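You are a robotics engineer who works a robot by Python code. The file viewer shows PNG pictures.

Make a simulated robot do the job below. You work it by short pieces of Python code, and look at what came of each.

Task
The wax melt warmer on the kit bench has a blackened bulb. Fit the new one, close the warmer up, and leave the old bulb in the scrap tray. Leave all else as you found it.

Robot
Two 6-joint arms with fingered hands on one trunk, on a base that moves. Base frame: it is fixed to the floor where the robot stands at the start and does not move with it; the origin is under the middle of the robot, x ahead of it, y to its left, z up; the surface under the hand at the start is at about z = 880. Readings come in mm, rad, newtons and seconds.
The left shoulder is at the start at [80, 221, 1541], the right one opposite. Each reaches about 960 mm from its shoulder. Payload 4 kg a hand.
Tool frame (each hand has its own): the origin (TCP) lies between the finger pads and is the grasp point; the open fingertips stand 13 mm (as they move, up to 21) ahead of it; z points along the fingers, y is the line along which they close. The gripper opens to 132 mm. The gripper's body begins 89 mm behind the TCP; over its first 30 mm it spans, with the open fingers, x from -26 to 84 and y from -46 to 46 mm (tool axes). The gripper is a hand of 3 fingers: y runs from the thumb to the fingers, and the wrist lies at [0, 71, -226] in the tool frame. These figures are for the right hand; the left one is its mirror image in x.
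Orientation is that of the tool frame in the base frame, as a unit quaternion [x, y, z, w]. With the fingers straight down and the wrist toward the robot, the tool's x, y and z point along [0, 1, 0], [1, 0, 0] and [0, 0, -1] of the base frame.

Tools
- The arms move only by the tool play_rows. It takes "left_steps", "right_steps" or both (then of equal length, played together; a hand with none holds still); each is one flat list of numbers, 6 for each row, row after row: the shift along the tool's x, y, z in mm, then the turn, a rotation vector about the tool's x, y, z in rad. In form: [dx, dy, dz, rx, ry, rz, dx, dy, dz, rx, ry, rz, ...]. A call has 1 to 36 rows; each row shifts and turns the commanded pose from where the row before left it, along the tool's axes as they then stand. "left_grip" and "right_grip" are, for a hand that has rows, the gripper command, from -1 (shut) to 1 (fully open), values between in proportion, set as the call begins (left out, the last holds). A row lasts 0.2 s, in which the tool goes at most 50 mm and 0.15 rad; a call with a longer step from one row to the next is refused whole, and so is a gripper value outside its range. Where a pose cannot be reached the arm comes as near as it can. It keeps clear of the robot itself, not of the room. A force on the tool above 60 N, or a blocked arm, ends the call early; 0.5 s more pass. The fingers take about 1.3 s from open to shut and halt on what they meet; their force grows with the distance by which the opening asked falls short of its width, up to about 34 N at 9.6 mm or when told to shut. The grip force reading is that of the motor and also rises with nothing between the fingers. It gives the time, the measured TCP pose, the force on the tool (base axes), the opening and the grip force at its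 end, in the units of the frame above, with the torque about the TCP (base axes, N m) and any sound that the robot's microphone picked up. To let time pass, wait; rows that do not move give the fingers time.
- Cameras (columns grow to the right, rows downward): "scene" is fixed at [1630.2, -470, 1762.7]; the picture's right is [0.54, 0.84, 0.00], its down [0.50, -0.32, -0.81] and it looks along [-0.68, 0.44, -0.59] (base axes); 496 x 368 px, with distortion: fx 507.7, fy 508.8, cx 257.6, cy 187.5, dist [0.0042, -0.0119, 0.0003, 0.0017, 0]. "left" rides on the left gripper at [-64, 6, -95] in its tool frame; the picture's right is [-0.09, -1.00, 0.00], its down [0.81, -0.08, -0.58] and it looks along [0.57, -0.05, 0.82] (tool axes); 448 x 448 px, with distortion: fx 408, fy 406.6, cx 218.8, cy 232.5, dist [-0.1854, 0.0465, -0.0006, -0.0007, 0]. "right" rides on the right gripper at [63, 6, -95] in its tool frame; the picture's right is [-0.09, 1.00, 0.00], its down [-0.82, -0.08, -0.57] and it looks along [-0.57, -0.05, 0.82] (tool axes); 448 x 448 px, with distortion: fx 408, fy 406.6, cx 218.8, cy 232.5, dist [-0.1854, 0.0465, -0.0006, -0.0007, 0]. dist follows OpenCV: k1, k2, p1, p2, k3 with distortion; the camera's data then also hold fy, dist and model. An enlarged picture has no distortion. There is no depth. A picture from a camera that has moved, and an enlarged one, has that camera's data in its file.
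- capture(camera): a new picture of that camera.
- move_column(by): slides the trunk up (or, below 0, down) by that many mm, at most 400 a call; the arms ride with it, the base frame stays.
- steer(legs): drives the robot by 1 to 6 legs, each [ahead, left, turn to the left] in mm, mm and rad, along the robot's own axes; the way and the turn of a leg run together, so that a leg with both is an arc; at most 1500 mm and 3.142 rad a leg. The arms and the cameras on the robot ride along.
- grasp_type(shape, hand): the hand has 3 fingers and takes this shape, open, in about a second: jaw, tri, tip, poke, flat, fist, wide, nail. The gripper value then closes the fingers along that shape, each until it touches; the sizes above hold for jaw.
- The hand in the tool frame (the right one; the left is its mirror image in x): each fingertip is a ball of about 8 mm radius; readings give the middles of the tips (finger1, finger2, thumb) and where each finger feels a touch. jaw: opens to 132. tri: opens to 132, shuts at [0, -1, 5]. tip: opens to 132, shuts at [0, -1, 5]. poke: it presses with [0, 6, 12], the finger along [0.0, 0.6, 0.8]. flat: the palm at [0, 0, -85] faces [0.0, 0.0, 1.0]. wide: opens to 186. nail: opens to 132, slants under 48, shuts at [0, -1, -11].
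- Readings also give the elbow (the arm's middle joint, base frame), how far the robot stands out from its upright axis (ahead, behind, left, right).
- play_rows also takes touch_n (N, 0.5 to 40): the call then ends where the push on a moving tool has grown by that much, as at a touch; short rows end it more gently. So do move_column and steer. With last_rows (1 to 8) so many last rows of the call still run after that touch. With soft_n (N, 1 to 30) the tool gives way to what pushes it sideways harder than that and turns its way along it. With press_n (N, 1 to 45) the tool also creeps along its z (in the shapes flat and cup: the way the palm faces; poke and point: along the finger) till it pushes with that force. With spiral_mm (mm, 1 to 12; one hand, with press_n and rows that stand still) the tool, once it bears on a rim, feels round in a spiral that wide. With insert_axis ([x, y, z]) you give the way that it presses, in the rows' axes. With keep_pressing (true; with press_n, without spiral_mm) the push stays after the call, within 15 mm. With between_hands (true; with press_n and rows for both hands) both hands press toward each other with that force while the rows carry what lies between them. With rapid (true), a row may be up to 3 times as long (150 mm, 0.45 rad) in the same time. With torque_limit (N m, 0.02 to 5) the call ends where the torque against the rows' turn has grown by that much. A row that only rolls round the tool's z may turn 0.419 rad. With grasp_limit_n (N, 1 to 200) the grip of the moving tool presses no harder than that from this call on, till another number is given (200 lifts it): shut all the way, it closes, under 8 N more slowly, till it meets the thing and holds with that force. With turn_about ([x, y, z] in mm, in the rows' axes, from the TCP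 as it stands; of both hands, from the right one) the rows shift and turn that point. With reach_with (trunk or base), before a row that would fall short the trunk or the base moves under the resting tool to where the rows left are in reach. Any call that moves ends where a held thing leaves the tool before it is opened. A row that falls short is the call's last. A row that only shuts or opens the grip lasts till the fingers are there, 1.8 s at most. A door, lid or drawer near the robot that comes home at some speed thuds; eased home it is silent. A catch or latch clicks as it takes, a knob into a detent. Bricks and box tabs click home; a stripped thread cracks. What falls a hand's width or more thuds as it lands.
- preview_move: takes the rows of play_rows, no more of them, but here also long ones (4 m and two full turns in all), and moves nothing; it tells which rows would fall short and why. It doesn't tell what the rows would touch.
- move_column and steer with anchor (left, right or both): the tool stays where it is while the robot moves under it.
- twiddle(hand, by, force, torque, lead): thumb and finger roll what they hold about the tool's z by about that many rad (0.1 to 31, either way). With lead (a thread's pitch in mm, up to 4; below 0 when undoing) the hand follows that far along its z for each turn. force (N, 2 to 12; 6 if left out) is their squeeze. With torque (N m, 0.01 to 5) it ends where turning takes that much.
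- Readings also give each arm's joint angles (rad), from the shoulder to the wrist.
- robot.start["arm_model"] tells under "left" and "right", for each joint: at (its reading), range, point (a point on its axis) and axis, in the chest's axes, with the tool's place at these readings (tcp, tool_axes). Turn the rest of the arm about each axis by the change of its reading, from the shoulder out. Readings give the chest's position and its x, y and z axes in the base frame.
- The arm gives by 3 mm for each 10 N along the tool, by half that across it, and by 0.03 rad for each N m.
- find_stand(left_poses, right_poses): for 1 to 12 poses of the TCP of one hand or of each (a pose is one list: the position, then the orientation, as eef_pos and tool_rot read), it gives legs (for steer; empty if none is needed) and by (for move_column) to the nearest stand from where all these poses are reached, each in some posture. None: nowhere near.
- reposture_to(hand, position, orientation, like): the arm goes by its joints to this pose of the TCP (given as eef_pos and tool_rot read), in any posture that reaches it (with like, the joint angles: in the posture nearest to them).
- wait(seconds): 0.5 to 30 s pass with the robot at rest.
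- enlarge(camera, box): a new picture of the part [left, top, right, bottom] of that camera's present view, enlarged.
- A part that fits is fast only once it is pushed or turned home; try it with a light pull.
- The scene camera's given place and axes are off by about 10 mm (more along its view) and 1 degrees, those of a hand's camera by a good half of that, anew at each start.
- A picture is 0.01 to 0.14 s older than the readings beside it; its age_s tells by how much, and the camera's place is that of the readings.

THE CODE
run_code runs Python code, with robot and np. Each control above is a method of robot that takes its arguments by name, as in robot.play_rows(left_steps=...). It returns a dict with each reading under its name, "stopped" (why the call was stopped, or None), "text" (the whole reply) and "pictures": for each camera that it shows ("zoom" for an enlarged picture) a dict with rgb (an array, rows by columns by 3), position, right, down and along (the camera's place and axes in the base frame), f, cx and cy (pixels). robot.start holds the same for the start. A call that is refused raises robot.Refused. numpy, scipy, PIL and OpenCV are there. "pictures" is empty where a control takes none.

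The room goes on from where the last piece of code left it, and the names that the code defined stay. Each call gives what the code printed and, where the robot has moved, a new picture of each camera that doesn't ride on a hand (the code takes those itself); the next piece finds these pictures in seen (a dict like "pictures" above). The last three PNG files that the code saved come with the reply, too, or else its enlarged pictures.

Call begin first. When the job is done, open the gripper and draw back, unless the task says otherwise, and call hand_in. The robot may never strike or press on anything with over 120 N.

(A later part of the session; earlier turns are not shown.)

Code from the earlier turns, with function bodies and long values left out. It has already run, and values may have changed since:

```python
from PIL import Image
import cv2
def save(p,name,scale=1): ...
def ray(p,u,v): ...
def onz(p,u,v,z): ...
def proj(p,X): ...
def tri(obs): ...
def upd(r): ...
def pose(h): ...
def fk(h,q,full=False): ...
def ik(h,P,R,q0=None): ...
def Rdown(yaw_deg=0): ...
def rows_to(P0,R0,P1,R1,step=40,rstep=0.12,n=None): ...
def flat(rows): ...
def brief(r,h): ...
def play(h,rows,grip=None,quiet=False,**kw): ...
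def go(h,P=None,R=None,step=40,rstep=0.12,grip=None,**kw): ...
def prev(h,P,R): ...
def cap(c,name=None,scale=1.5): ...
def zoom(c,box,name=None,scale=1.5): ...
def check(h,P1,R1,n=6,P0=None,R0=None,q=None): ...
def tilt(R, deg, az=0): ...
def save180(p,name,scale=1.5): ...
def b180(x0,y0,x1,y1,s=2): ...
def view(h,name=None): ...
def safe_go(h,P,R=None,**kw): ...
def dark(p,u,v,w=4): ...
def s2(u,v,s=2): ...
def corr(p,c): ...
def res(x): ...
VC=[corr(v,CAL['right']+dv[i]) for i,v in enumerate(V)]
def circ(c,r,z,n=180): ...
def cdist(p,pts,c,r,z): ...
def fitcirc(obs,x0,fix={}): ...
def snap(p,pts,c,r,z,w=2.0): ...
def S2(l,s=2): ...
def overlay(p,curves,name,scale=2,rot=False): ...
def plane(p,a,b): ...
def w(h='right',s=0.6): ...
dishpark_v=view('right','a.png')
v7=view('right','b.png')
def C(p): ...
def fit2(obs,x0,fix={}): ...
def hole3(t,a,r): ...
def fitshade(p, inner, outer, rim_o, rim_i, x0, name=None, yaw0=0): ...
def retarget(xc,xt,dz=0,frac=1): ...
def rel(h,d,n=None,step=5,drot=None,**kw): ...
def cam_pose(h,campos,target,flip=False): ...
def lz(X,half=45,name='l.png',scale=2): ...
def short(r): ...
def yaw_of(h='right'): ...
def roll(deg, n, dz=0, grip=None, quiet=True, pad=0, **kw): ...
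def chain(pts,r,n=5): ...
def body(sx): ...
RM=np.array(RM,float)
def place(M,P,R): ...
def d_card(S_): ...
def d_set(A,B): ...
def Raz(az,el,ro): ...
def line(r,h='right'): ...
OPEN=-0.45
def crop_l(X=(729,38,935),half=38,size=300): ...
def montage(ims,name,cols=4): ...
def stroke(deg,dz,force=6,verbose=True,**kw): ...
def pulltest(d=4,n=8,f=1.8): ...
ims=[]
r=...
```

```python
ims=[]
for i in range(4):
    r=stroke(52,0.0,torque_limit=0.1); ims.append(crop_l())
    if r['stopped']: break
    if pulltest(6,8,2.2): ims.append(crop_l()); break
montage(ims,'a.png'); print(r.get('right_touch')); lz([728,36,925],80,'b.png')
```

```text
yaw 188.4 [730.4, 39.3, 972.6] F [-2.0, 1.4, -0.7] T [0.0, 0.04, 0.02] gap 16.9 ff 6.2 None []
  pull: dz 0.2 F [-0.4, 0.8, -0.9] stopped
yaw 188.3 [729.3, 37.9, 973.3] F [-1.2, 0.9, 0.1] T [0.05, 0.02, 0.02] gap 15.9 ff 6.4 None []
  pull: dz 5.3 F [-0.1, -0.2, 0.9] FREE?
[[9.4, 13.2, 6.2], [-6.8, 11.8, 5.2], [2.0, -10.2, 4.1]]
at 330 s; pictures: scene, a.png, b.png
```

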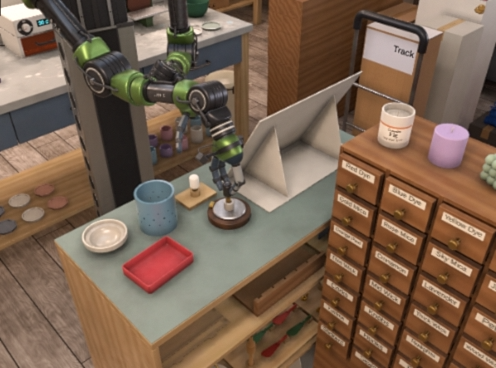

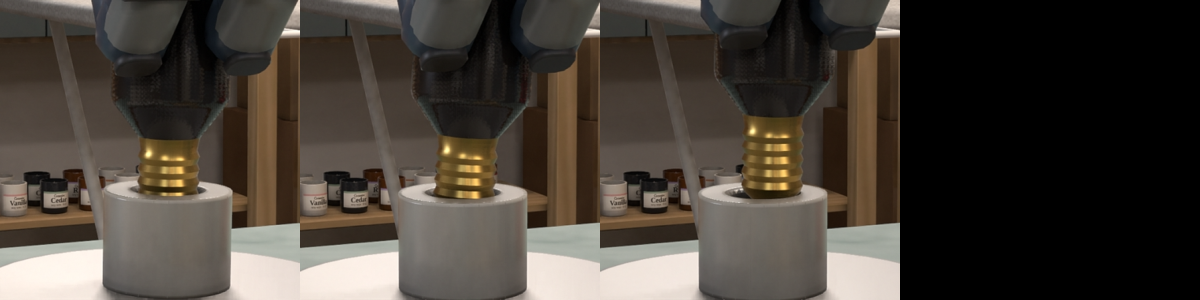

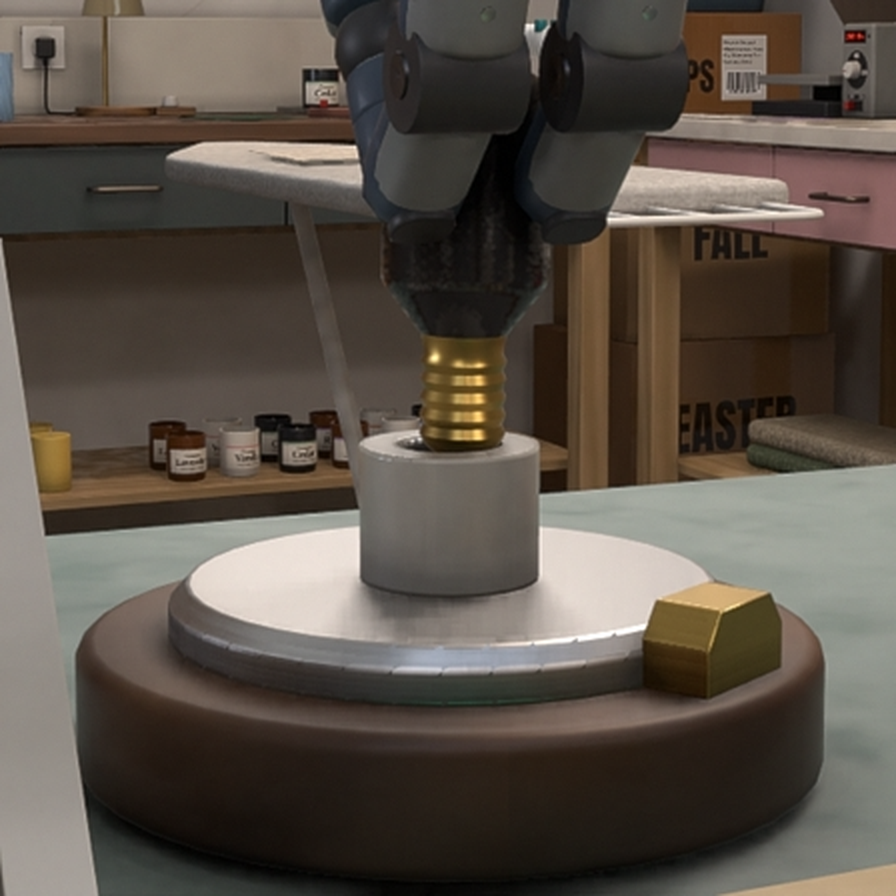

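```python
play('right',[np.zeros(6)],-1,grasp_limit_n=9)
rel('right',[0,0,20],step=3); l_oldfull=lz([729,38,965],50,'a.png'); old_held=view('right')
P0,R0=pose('right'); safe_go('right',(735,-10,1050),Rdown(165),step=15); w()
v11=view('right','b.png')
print('+X+Y',tri([(C(dishpark_v),)+s2(295,838),(C(v7),)+s2(45,257),(VC[4],)+s2(65,180),(VC[0],)+s2(270,615)]))
print('-X+Y',tri([(C(dishpark_v),)+s2(443,735),(C(v7),)+s2(215,65),(VC[4],)+s2(293,15),(VC[0],)+s2(260,478)]))
print(onz(C(dishpark_v),*s2(55,540),906),onz(VC[0],*s2(30,600),906))
```

```text
right pos [728.1, 38.2, 978.9] rot [0.756, -0.654, 0.001, -0.001] F [0.2, 0.0, -0.6] T [0.02, 0.01, 0.01] gap 15.8 ff 8.8 stopped None
   right_touch [[8.4, 13.1, 5.4], [-6.5, 10.6, 5.1], [0.8, -10.2, 4.3]]
right pos [729.7, 38.6, 999.2] rot [0.756, -0.654, 0.001, -0.001] F [0.6, 0.3, 0.3] T [0.01, -0.01, 0.03] gap 15.5 ff 9.0 stopped None
   right_touch [[9.0, 13.4, 6.5], [-6.2, 10.4, 5.4], [1.1, -9.5, 4.3]]
right pos [735.1, -11.2, 1051.0] rot [-0.607, 0.795, 0.0, 0.002] F [0.0, 0.2, 0.2] T [0.01, 0.02, -0.04] gap 15.5 ff 9.0 stopped None
   right_touch [[9.4, 13.1, 6.1], [-6.8, 9.9, 4.8], [1.5, -10.8, 4.1]]
pos [735.0, -11.2, 1051.2] meanF [0.07, -0.21, -0.44] T [-0.03, -0.01, 0.0] gap 15.5 ff 9.1 touch [[8.8, 12.8, 5.2], [-6.5, 10.8, 4.7], [1.3, -9.6, 3.7]]
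+X+Y (array([ 826.47 , -122.782,  908.055]), [0.4, 1.1, 0.3, 1.1])
-X+Y (array([ 736.901, -147.434,  908.664]), [1.3, 1.6, 0.5, 1.9])
[ 778.514 -275.724  906.   ] [ 865.88  -254.266  906.   ]
at 335 s; pictures: scene, a.png, b.png
```

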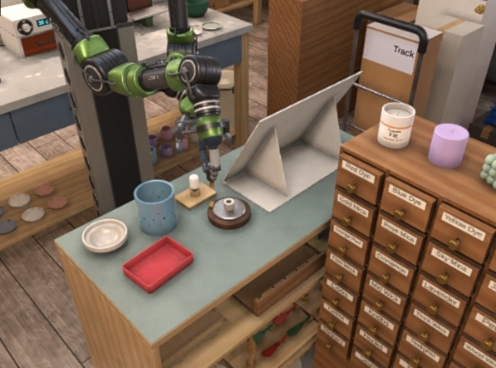

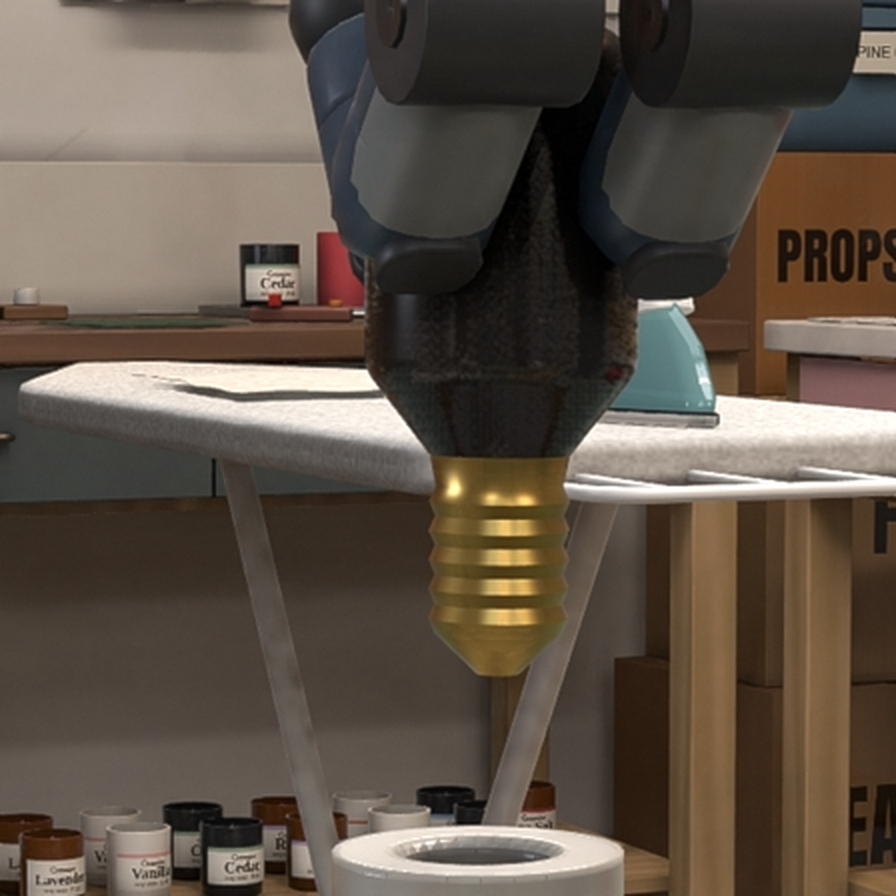

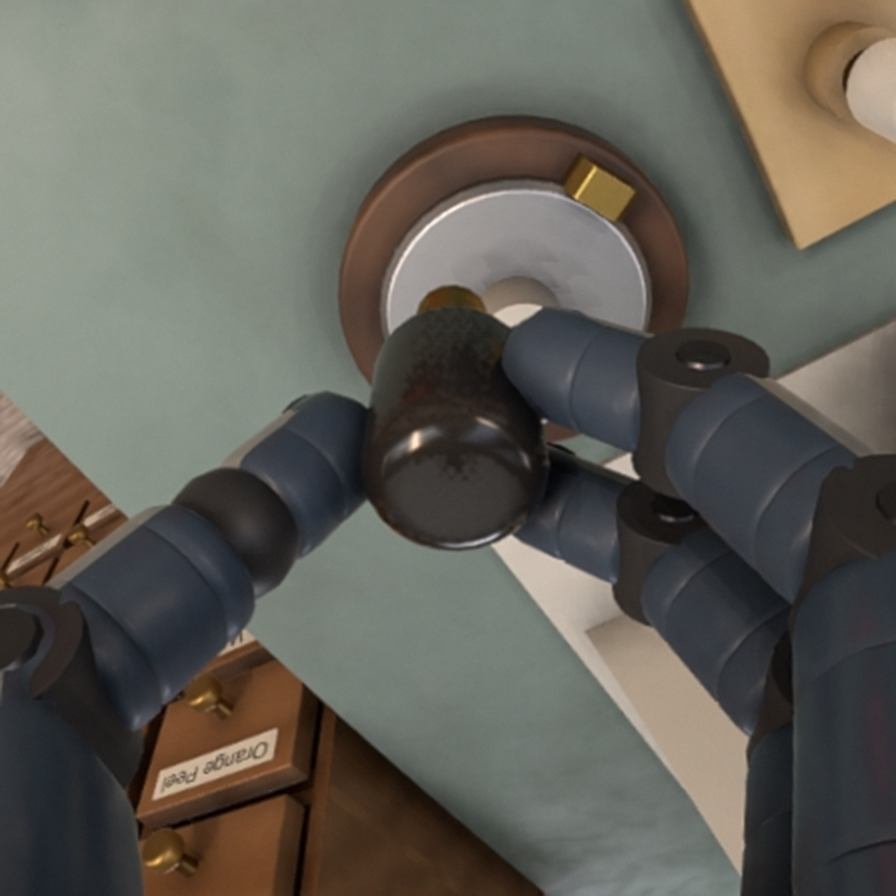

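```python
for yaw,t,az in ((165,35,255),(150,35,270),(150,45,285),(135,40,285),(120,40,285)):
    R=tilt(Rdown(yaw),t,az); P=np.array([806,-222,886.])-R.apply([0,0,50])
    q,e=ik('right',P,R); pts=fk('right',q,True)[2]
    A=np.vstack([place(RM,P,R),chain([pts[3],pts[5]],50,10)])
    sh=np.array(chain([(652,-135,930),(652,-135,985)],62,4))
    print(yaw,t,az,P.round(),q.round(2),round(e,1),'shade clr',d_set(A,sh).round(),'low',np.sort(A[:,2]-A[:,3])[:4].round(),pts[5].round())
```

```text
165 35 255 [ 813. -194.  927.] [-0.23  1.05  0.    0.21 -0.97 -0.85 -2.4 ] 43.1 shade clr 43.0 low [905. 908. 912. 913.] [ 720.  -74. 1128.]
150 35 270 [ 806. -193.  927.] [-0.26  1.01  0.    0.21 -1.24 -0.96 -1.95] 31.4 shade clr 29.0 low [898. 901. 903. 905.] [ 704.  -55. 1105.]
150 45 285 [ 797. -188.  921.] [-0.31  0.94  0.    0.21 -1.54 -1.01 -1.71] 23.3 shade clr 12.0 low [887. 888. 890. 891.] [ 671.  -30. 1060.]
135 40 285 [ 798. -191.  924.] [-0.3   0.96  0.    0.21 -1.47 -1.12 -1.52] 27.5 shade clr 4.0 low [891. 892. 893. 894.] [ 681.  -34. 1073.]
120 40 285 [ 798. -191.  924.] [-0.31  0.97  0.    0.21 -1.44 -1.25 -1.32] 38.8 shade clr -11.0 low [891. 892. 893. 893.] [ 681.  -31. 1076.]
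at 335 s; pictures: none, as the robot has not moved
```

```python
for yaw,t,az in ((165,25,345),(150,25,330),(150,25,310),(140,30,320),(135,25,315),(150,15,330)):
    R=tilt(Rdown(yaw),t,az); P=np.array([816,-208,886.])-R.apply([0,0,50])
    b=min((ik('right',P,R,np.array([0,.5,0,1.2,a,-1,c])) for a in(-1.5,-.5) for c in(-2.3,-1.2)),key=lambda t:t[1]); q,e=b; pts=fk('right',q,True)[2]
    A=np.vstack([place(RM,P,R),chain([pts[3],pts[5]],50,10)])
    sh=np.array(chain([(652,-135,930),(652,-135,940)],62,4)+[[652+45*np.cos(a),-135+45*np.sin(a),985,6] for a in np.linspace(0,6.3,16)])
    print(yaw,t,az,P.round(),q.round(2),round(e,1),'shade clr',d_set(A,sh).round(),'low',np.sort(A[:,2]-A[:,3])[:4].round(),pts[5].round())
```

```text
165 25 345 [ 796. -203.  931.] [-0.11  0.53  0.    1.11 -0.6  -0.62 -2.48] 0.0 shade clr 17.0 low [904. 904. 907. 907.] [ 641. -161. 1106.]
150 25 330 [ 798. -197.  931.] [-0.18  0.61  0.    0.97 -0.94 -0.81 -2.05] 0.0 shade clr 17.0 low [904. 904. 907. 907.] [ 659. -118. 1106.]
150 25 310 [ 802. -192.  931.] [-0.22  0.74  0.    0.75 -1.05 -0.89 -2.02] 0.0 shade clr 21.0 low [903. 906. 907. 908.] [ 684.  -88. 1108.]
140 30 320 [ 797. -192.  929.] [-0.24  0.67  0.    0.82 -1.2  -0.95 -1.73] 0.0 shade clr 14.0 low [900. 900. 902. 902.] [ 663.  -80. 1089.]
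135 25 315 [ 801. -193.  931.] [-0.23  0.78  0.    0.68 -1.13 -1.02 -1.71] 0.0 shade clr 22.0 low [904. 904. 907. 907.] [ 688.  -80. 1106.]
150 15 330 [ 805. -202.  934.] [-0.13  0.73  0.    0.84 -0.72 -0.87 -2.21] 0.0 shade clr 31.0 low [911. 911. 915. 915.] [ 695. -138. 1134.]
at 335 s; pictures: none, as the robot has not moved
```

```python
Rt=tilt(Rdown(152),20,320); Pt=np.array([814,-212,886.])-Rt.apply([0,0,50]); print(Pt)
safe_go('right',Pt+[0,0,100],Rt,step=20)
view('right','a.png')
r=rel('right',[0,0,-80],step=8,touch_n=3); assert not r['stopped']
r=rel('right',[0,0,-30],step=1.5,touch_n=2); w()
view('right','b.png'); zoom('scene',[100,170,220,300],'c.png')
```

```text
[ 800.9   -201.008  932.985]
right pos [801.8, -200.4, 1031.7] rot [-0.51, 0.843, -0.163, 0.057] F [-0.3, 0.0, 0.6] T [0.01, 0.02, -0.02] gap 15.5 ff 9.1 stopped None
   right_touch [[9.2, 12.7, 6.1], [-7.2, 11.2, 4.7], [1.5, -10.1, 4.1]]
right pos [800.5, -200.9, 954.7] rot [-0.509, 0.843, -0.164, 0.057] F [-0.4, 0.1, -0.1] T [0.01, -0.04, -0.04] gap 15.5 ff 9.0 stopped None
   right_touch [[8.7, 13.0, 4.9], [-7.6, 10.9, 4.8], [0.9, -10.0, 4.1]]
right pos [802.0, -200.3, 933.3] rot [-0.509, 0.843, -0.164, 0.057] F [-0.5, 0.1, 1.1] T [-0.01, 0.03, -0.01] gap 15.5 ff 8.8 stopped stopped in row 16 (right hand): the force on the tool changed by as much as was asked; the commanded pose now lies on the row's line, as far along as the tool got
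   right_touch [[9.1, 13.0, 5.0], [-7.2, 10.2, 5.6], [1.5, -9.9, 4.0]]
pos [801.7, -200.3, 933.3] meanF [-0.07, -0.27, 0.64] T [0.04, -0.03, 0.02] gap 15.5 ff 8.4 touch [[9.2, 12.5, 5.3], [-6.8, 11.4, 5.3], [1.1, -10.0, 3.7]]
at 345 s; pictures: scene, a.png, b.png, c.png
```

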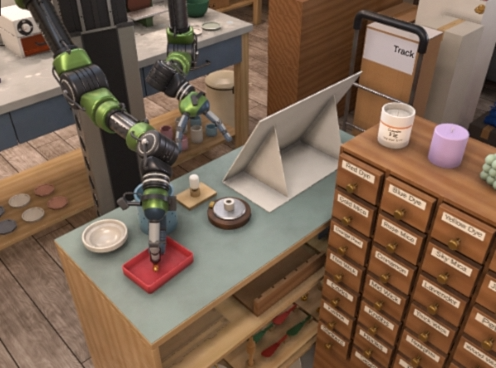

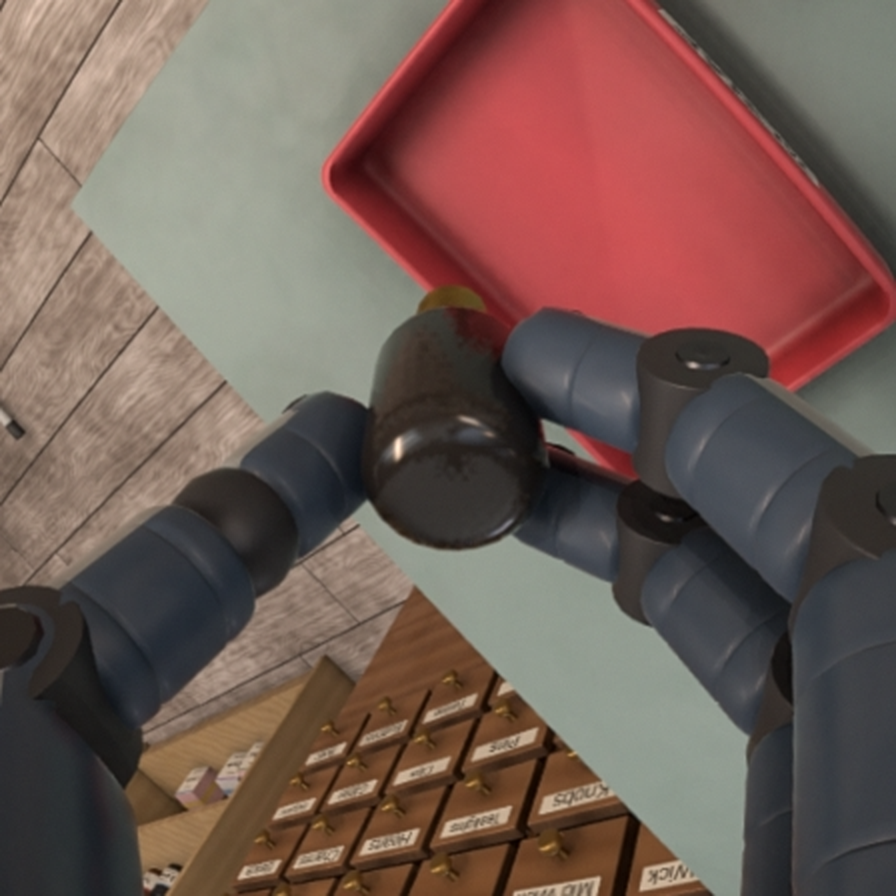

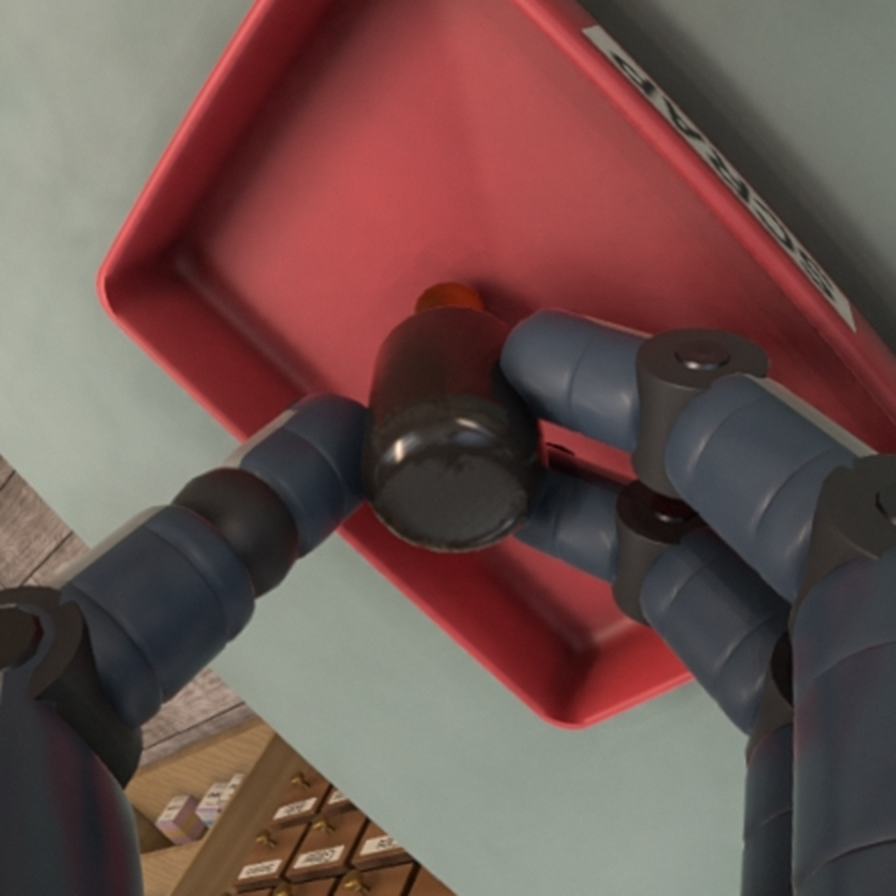

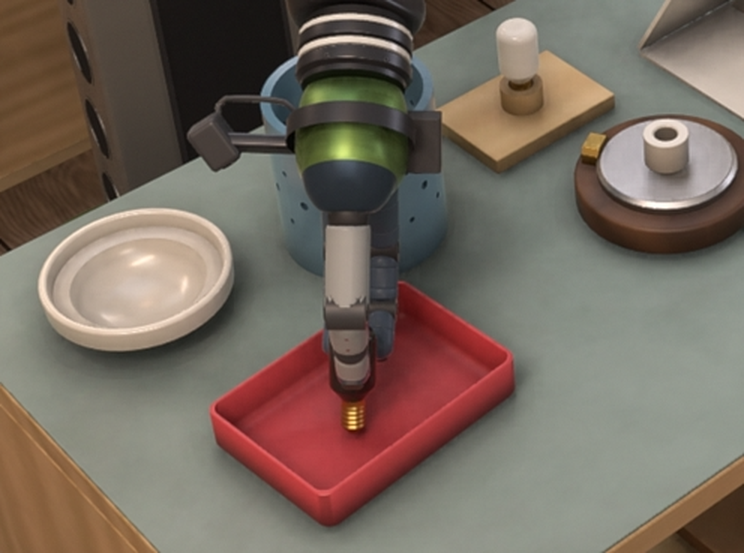

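```python
for g in (-0.6,-0.5,-0.4,-0.3,-0.2,-0.1,0.0):
    r=play('right',[np.zeros(6)],g,quiet=True); print(g,r['right_finger_gap'],r['right_ft_force'],r.get('right_touch'),[l for l in r['text'].split('\n') if 'sound' in l or 'heard' in l])
view('right','b.png'); zoom('scene',[100,170,220,300],'c.png')
```

```text
-0.6 25.2 [0.5, 0.7, -0.2] None []
-0.5 33.1 [-0.7, -0.2, 0.2] None []
-0.4 39.3 [-0.3, 0.4, -0.8] None []
-0.3 45.1 [0.5, -0.7, 0.0] None []
-0.2 52.5 [0.3, 0.7, -0.5] None []
-0.1 58.6 [-0.5, 0.1, 0.1] None []
0.0 65.0 [0.4, -0.7, -0.5] None []
at 350 s; pictures: scene, b.png, c.png
```

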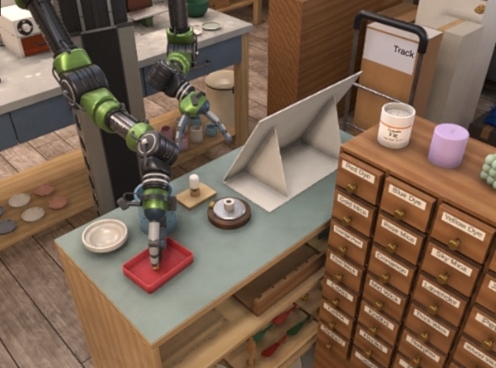

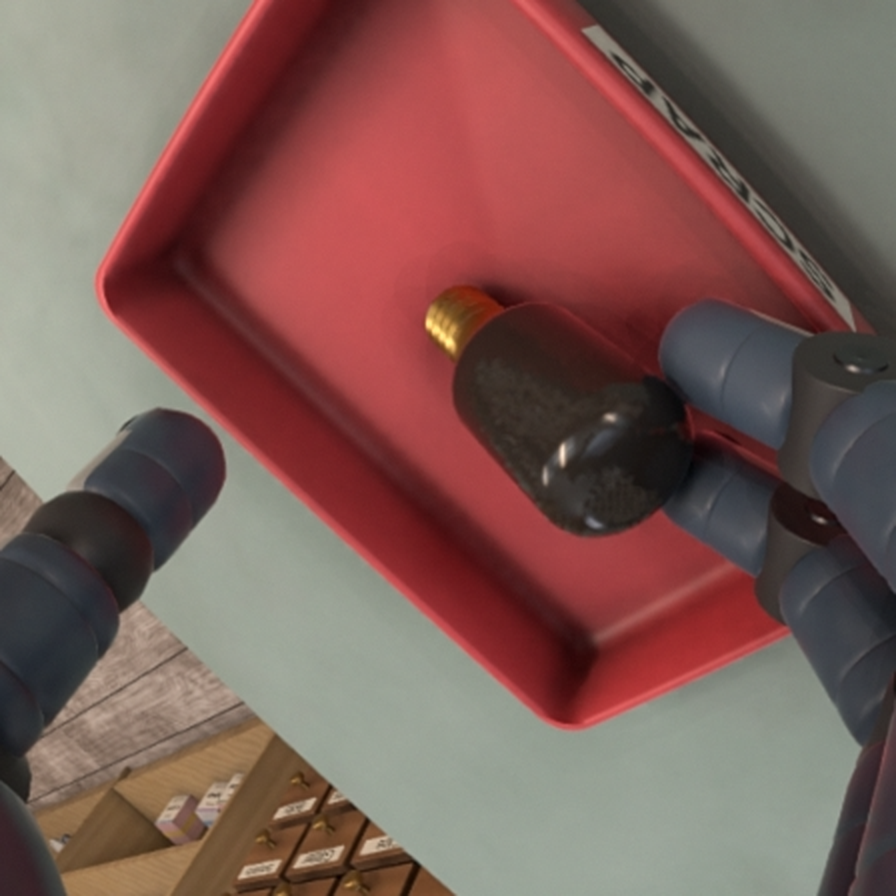

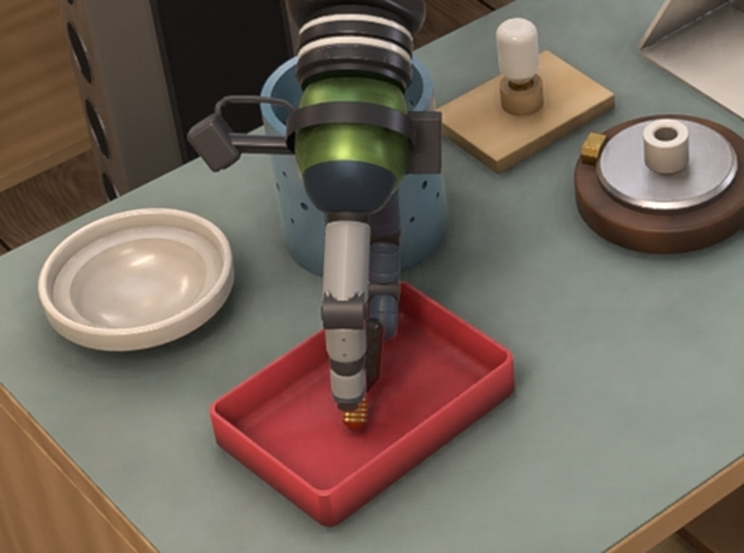

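```python
for g in (0.1,0.2,0.3):
    r=play('right',[np.zeros(6)],g,quiet=True); print(g,r['right_finger_gap'],r['right_ft_force'],r.get('right_touch'),[l for l in r['text'].split('\n') if 'sound' in l or 'heard' in l])
view('right','a.png')
r=rel('right',[0,0,30],step=3); short(r)
r=rel('right',[0,0,80],step=15)
view('right','b.png'); zoom('scene',[100,170,220,300],'c.png')
```

```text
0.1 71.9 [0.1, -0.1, 0.2] None []
0.2 77.7 [0.2, 0.0, 0.1] [[16.3, 52.7, 9.2], None, None] []
0.3 86.2 [-0.4, -0.3, 0.0] None []
right pos [800.0, -199.3, 963.2] rot [-0.509, 0.843, -0.164, 0.057] F [-0.3, -0.2, -0.1] T [0.0, 0.01, 0.03] gap 85.8 ff 0.1 stopped None
clock: 355.1
right_eef_pos: [800.0, -199.3, 963.2]
right_tool_rot: [-0.509, 0.843, -0.164, 0.057]
right_ft_force: [-0.3, -0.2, -0.1]
right_torque: [0.0, 0.01, 0.03]
right_finger_gap: 85.8
right_finger_force: 0.1
right_fingertips: [[13.0, 50.7, 4.9], [-11.8, 50.9, 4.8], [0.0, -52.6, 4.1]]
right joints allow a turn about the tool's z of: [0.873, -0.349]
right pos [802.7, -199.7, 1043.7] rot [-0.509, 0.843, -0.164, 0.057] F [-0.5, -0.3, -0.1] T [-0.02, 0.03, 0.03] gap 85.8 ff 0.0 stopped None
at 357 s; pictures: scene, a.png, b.png, c.png
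```

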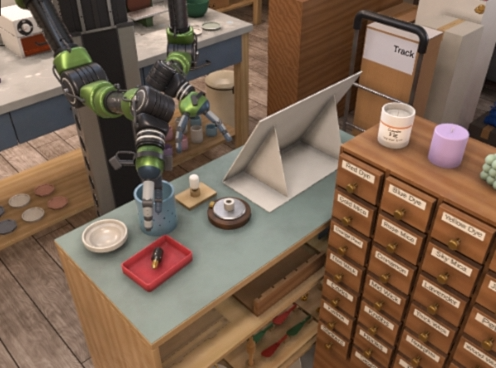

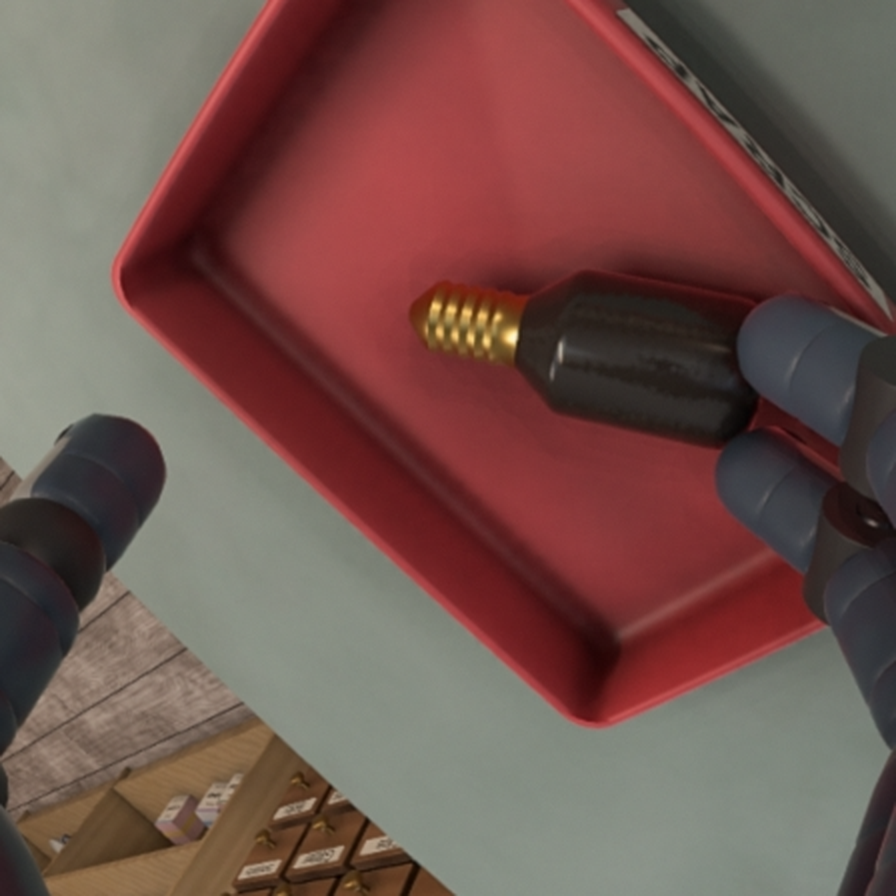

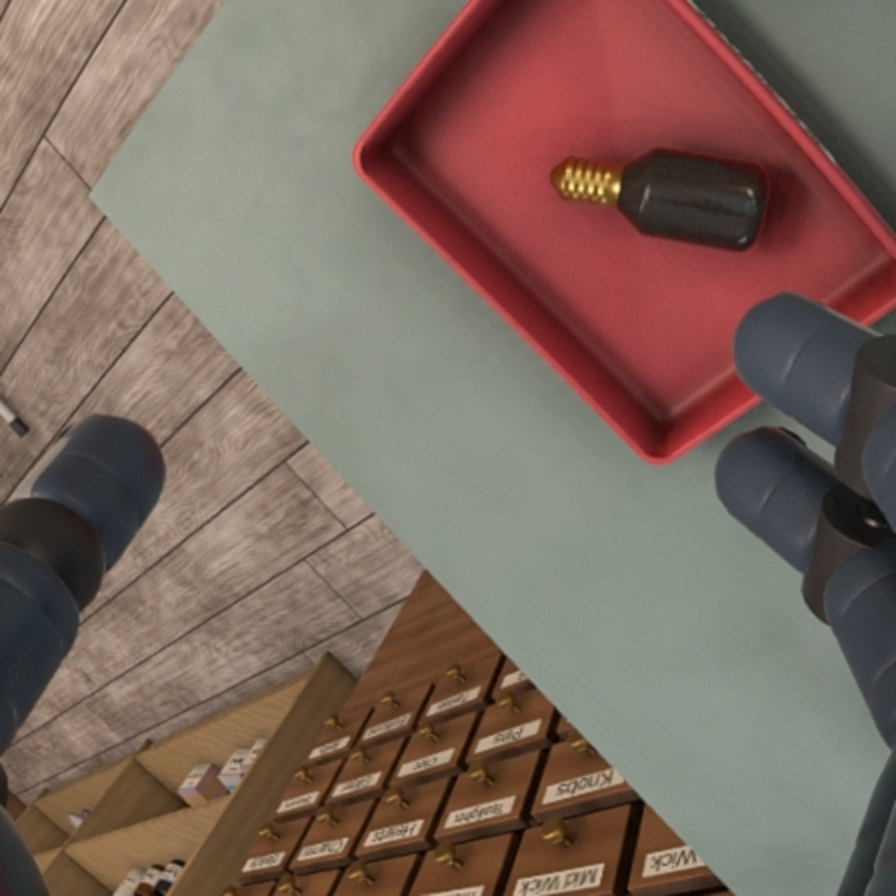

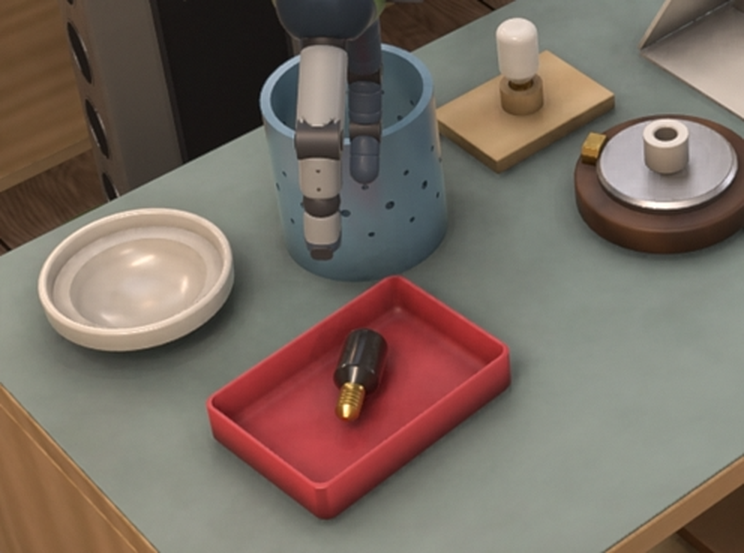

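```python
play('right',[np.zeros(6)],-0.3,quiet=True)
safe_go('right',(730,-10,1045),Rdown(165),step=25); v12=view('right')
u=proj(C(v12),[729,38,925])[0]; z12=zoom('right',[u[0]-50,u[1]-50,u[0]+50,u[1]+50],'a.png',2); z12['h']='right'
safe_go('right',(604.4,-1.5,1025),Rdown(168),step=20)
r=rel('right',[0,0,-40],step=8,touch_n=3)
v13=view('right','b.png'); lz([604,-1,950],100,'c.png')
```

```text
right pos [729.0, -10.1, 1044.8] rot [-0.609, 0.793, 0.0, 0.0] F [-0.2, 1.6, 1.0] T [-0.01, 0.0, 0.01] gap 47.7 ff 0.1 stopped None
right pos [606.5, -2.0, 1027.2] rot [-0.627, 0.779, 0.001, -0.002] F [0.4, -0.7, 0.2] T [0.03, -0.05, 0.02] gap 47.7 ff 0.0 stopped None
right pos [605.0, -1.6, 985.9] rot [-0.627, 0.779, 0.001, -0.003] F [0.2, 0.3, 0.3] T [0.02, 0.0, -0.02] gap 47.7 ff 0.1 stopped None
at 365 s; pictures: scene, a.png, b.png, c.png
```

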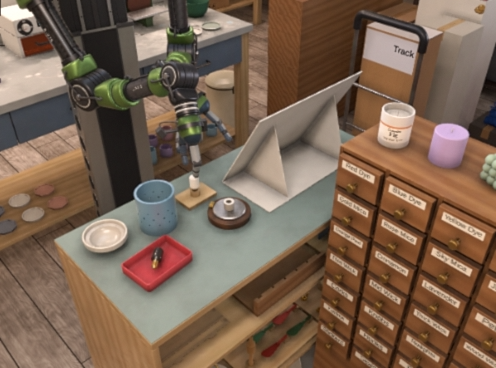

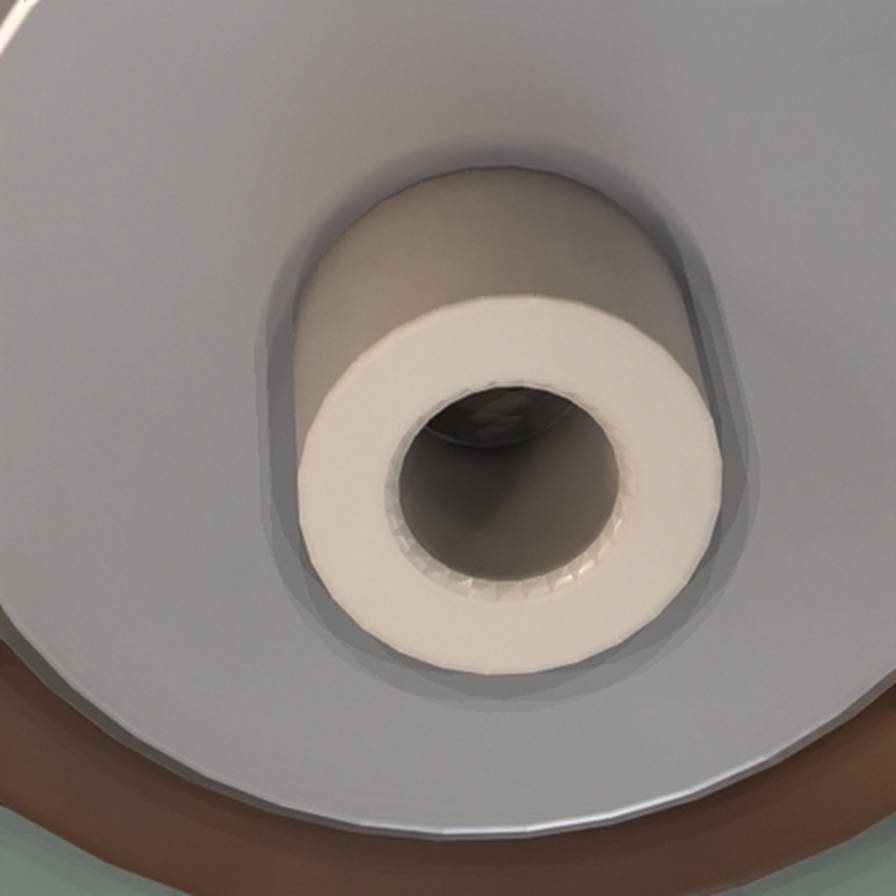

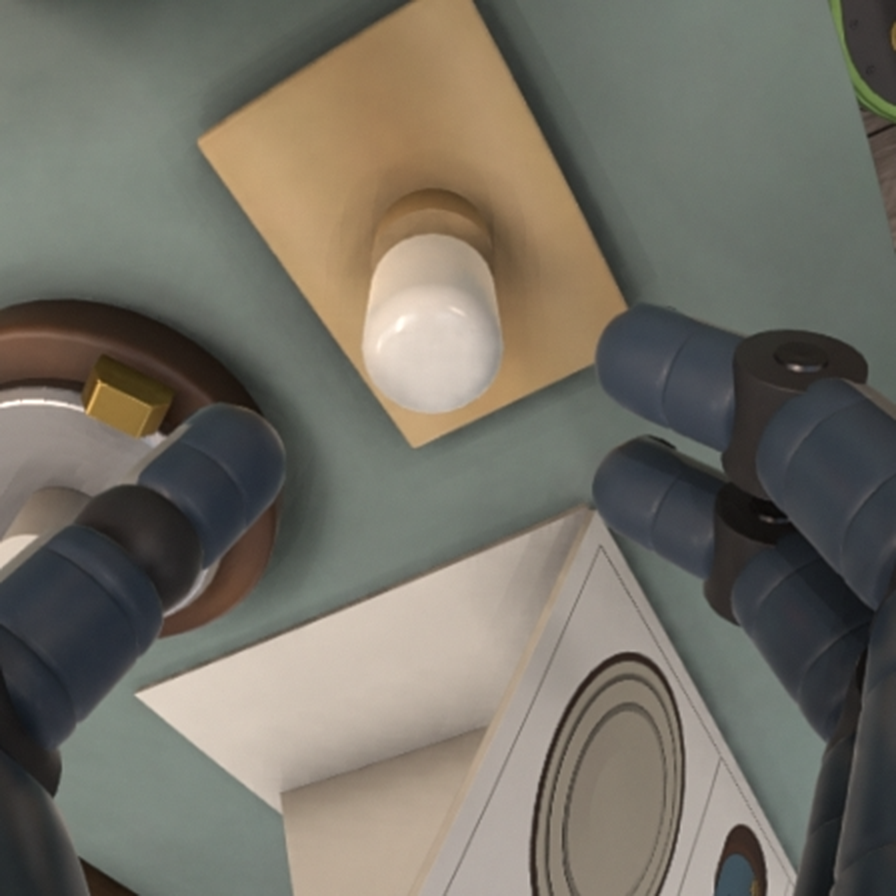

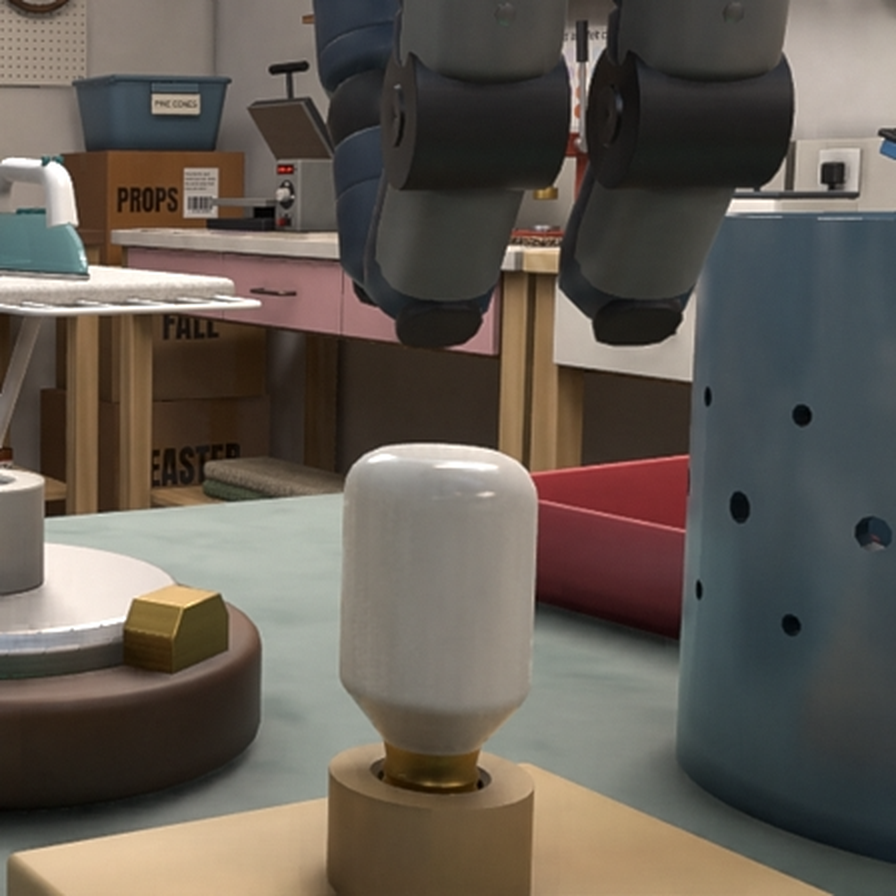

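```python
play('right',[[-0.5,-1.3,0,0,0,0]])
r=rel('right',[0,0,-43],step=5,touch_n=3); assert not r['stopped']
view('right','a.png')
r=play('right',[np.zeros(6)],-1,grasp_limit_n=6); r=w(); print(r['right_fingertips'])
view('right','b.png'); lz([604,-1,930],80,'c.png')
```

```text
right pos [605.4, -1.0, 987.0] rot [-0.627, 0.779, 0.001, -0.003] F [0.0, -0.2, -0.1] T [0.01, 0.0, 0.0] gap 47.7 ff 0.0 stopped None
right pos [606.2, -0.8, 944.1] rot [-0.627, 0.779, 0.001, -0.003] F [0.3, -0.3, -0.1] T [0.02, -0.01, 0.01] gap 47.7 ff 0.1 stopped None
right pos [606.2, -0.7, 944.0] rot [-0.627, 0.779, 0.001, -0.003] F [0.0, -0.5, -0.2] T [-0.02, -0.03, 0.03] gap 20.0 ff 5.9 stopped None
   right_touch [[7.4, 13.6, 4.8], [-9.0, 12.6, 6.0], [-0.1, -10.4, 4.2]]
pos [606.2, -0.8, 943.9] meanF [0.22, 0.18, -0.14] T [-0.01, 0.02, 0.0] gap 20.0 ff 5.9 touch [[6.8, 11.9, 3.9], [-8.5, 11.9, 4.6], [-0.2, -11.7, 4.3]]
[[12.1, 17.7, 5.7], [-11.9, 18.0, 4.7], [-0.3, -18.4, 4.3]]
at 371 s; pictures: scene, a.png, b.png, c.png
```

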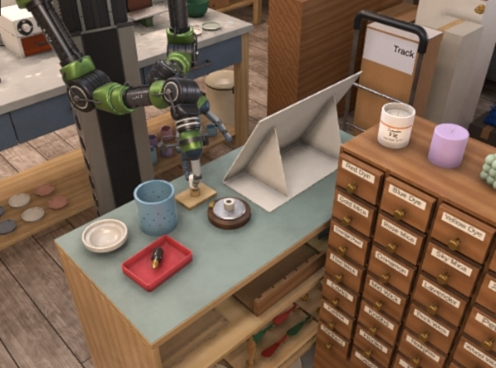

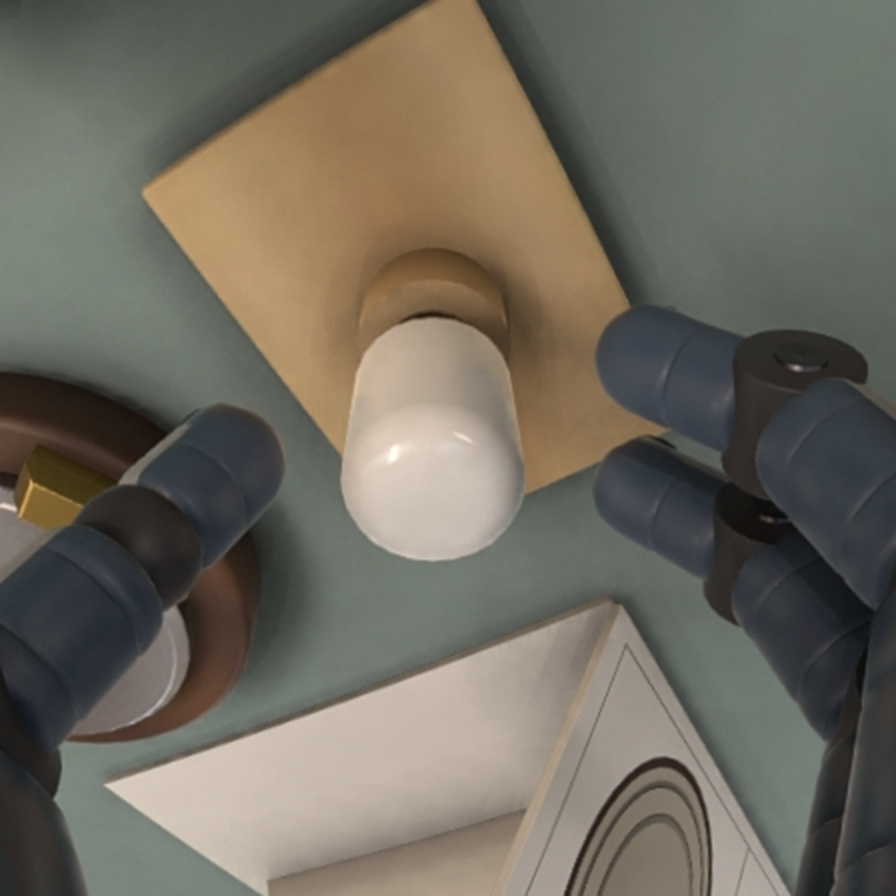

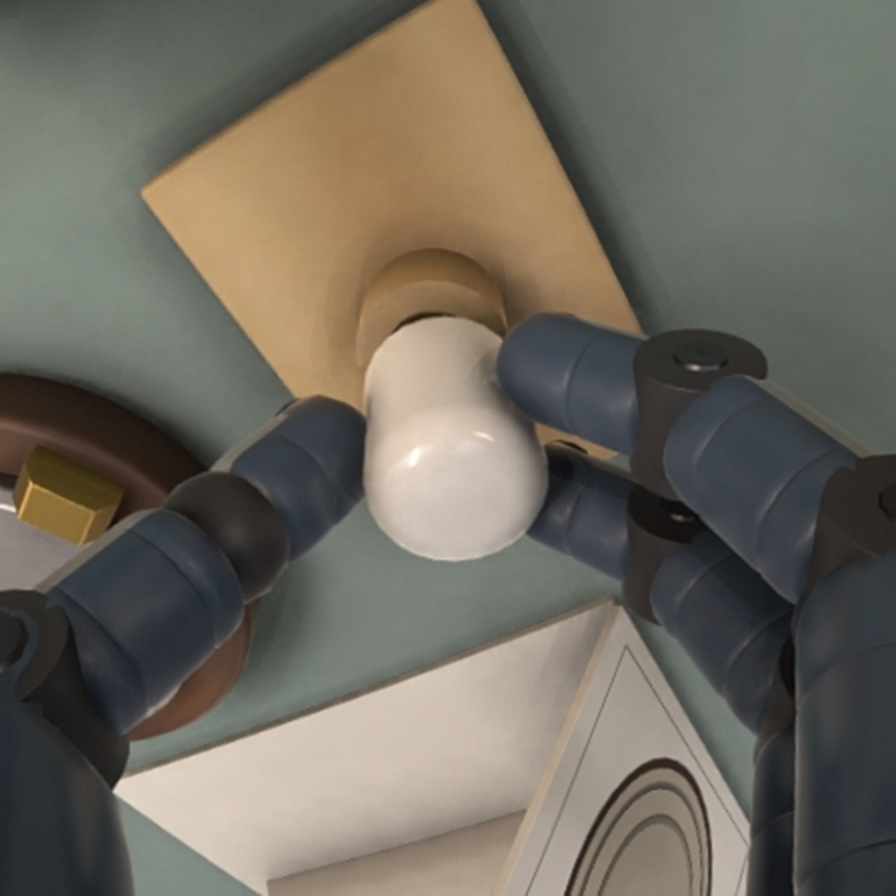

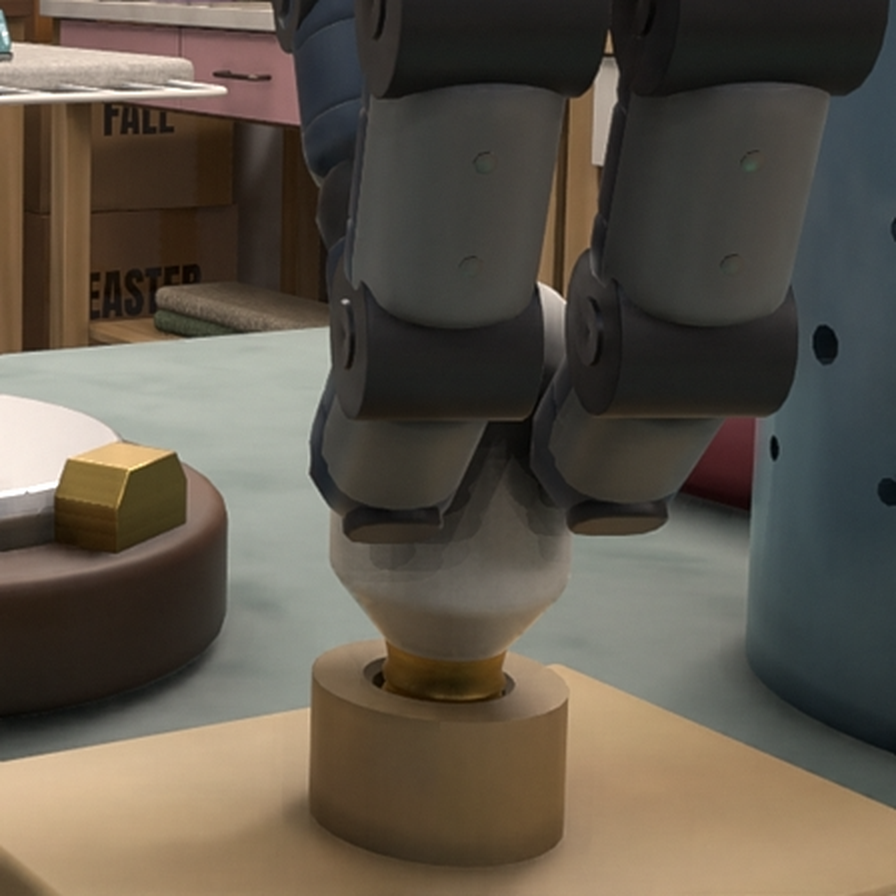

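```python
play('right',[np.zeros(6)],OPEN,quiet=True)
play('right',[[0,-2.2,0,0,0,0],np.zeros(6)])
r=play('right',[np.zeros(6)],-1,grasp_limit_n=7); r=w(); print(r['right_fingertips'])
view('right','b.png'); lz([604,-1,930],80,'c.png')
```

```text
right pos [608.6, -0.2, 943.6] rot [-0.627, 0.779, 0.001, -0.003] F [-0.1, -0.4, 0.5] T [-0.03, 0.04, 0.03] gap 36.4 ff 0.1 stopped None
right pos [608.6, -0.1, 943.7] rot [-0.627, 0.779, 0.001, -0.003] F [0.1, -0.4, 0.0] T [-0.02, 0.02, 0.02] gap 20.4 ff 2.7 stopped None
   right_touch [[5.7, 8.5, 6.5], None, [0.1, -13.3, 3.5]]
pos [608.7, -0.0, 943.7] meanF [0.17, -0.37, 0.13] T [-0.03, 0.01, -0.05] gap 21.1 ff 5.2 touch [[7.4, 8.3, 5.3], [-7.6, 11.8, 4.8], [0.1, -13.0, 3.0]]
[[12.1, 13.2, 5.0], [-12.0, 16.8, 5.1], [-1.0, -19.8, 3.4]]
at 375 s; pictures: scene, b.png, c.png
```

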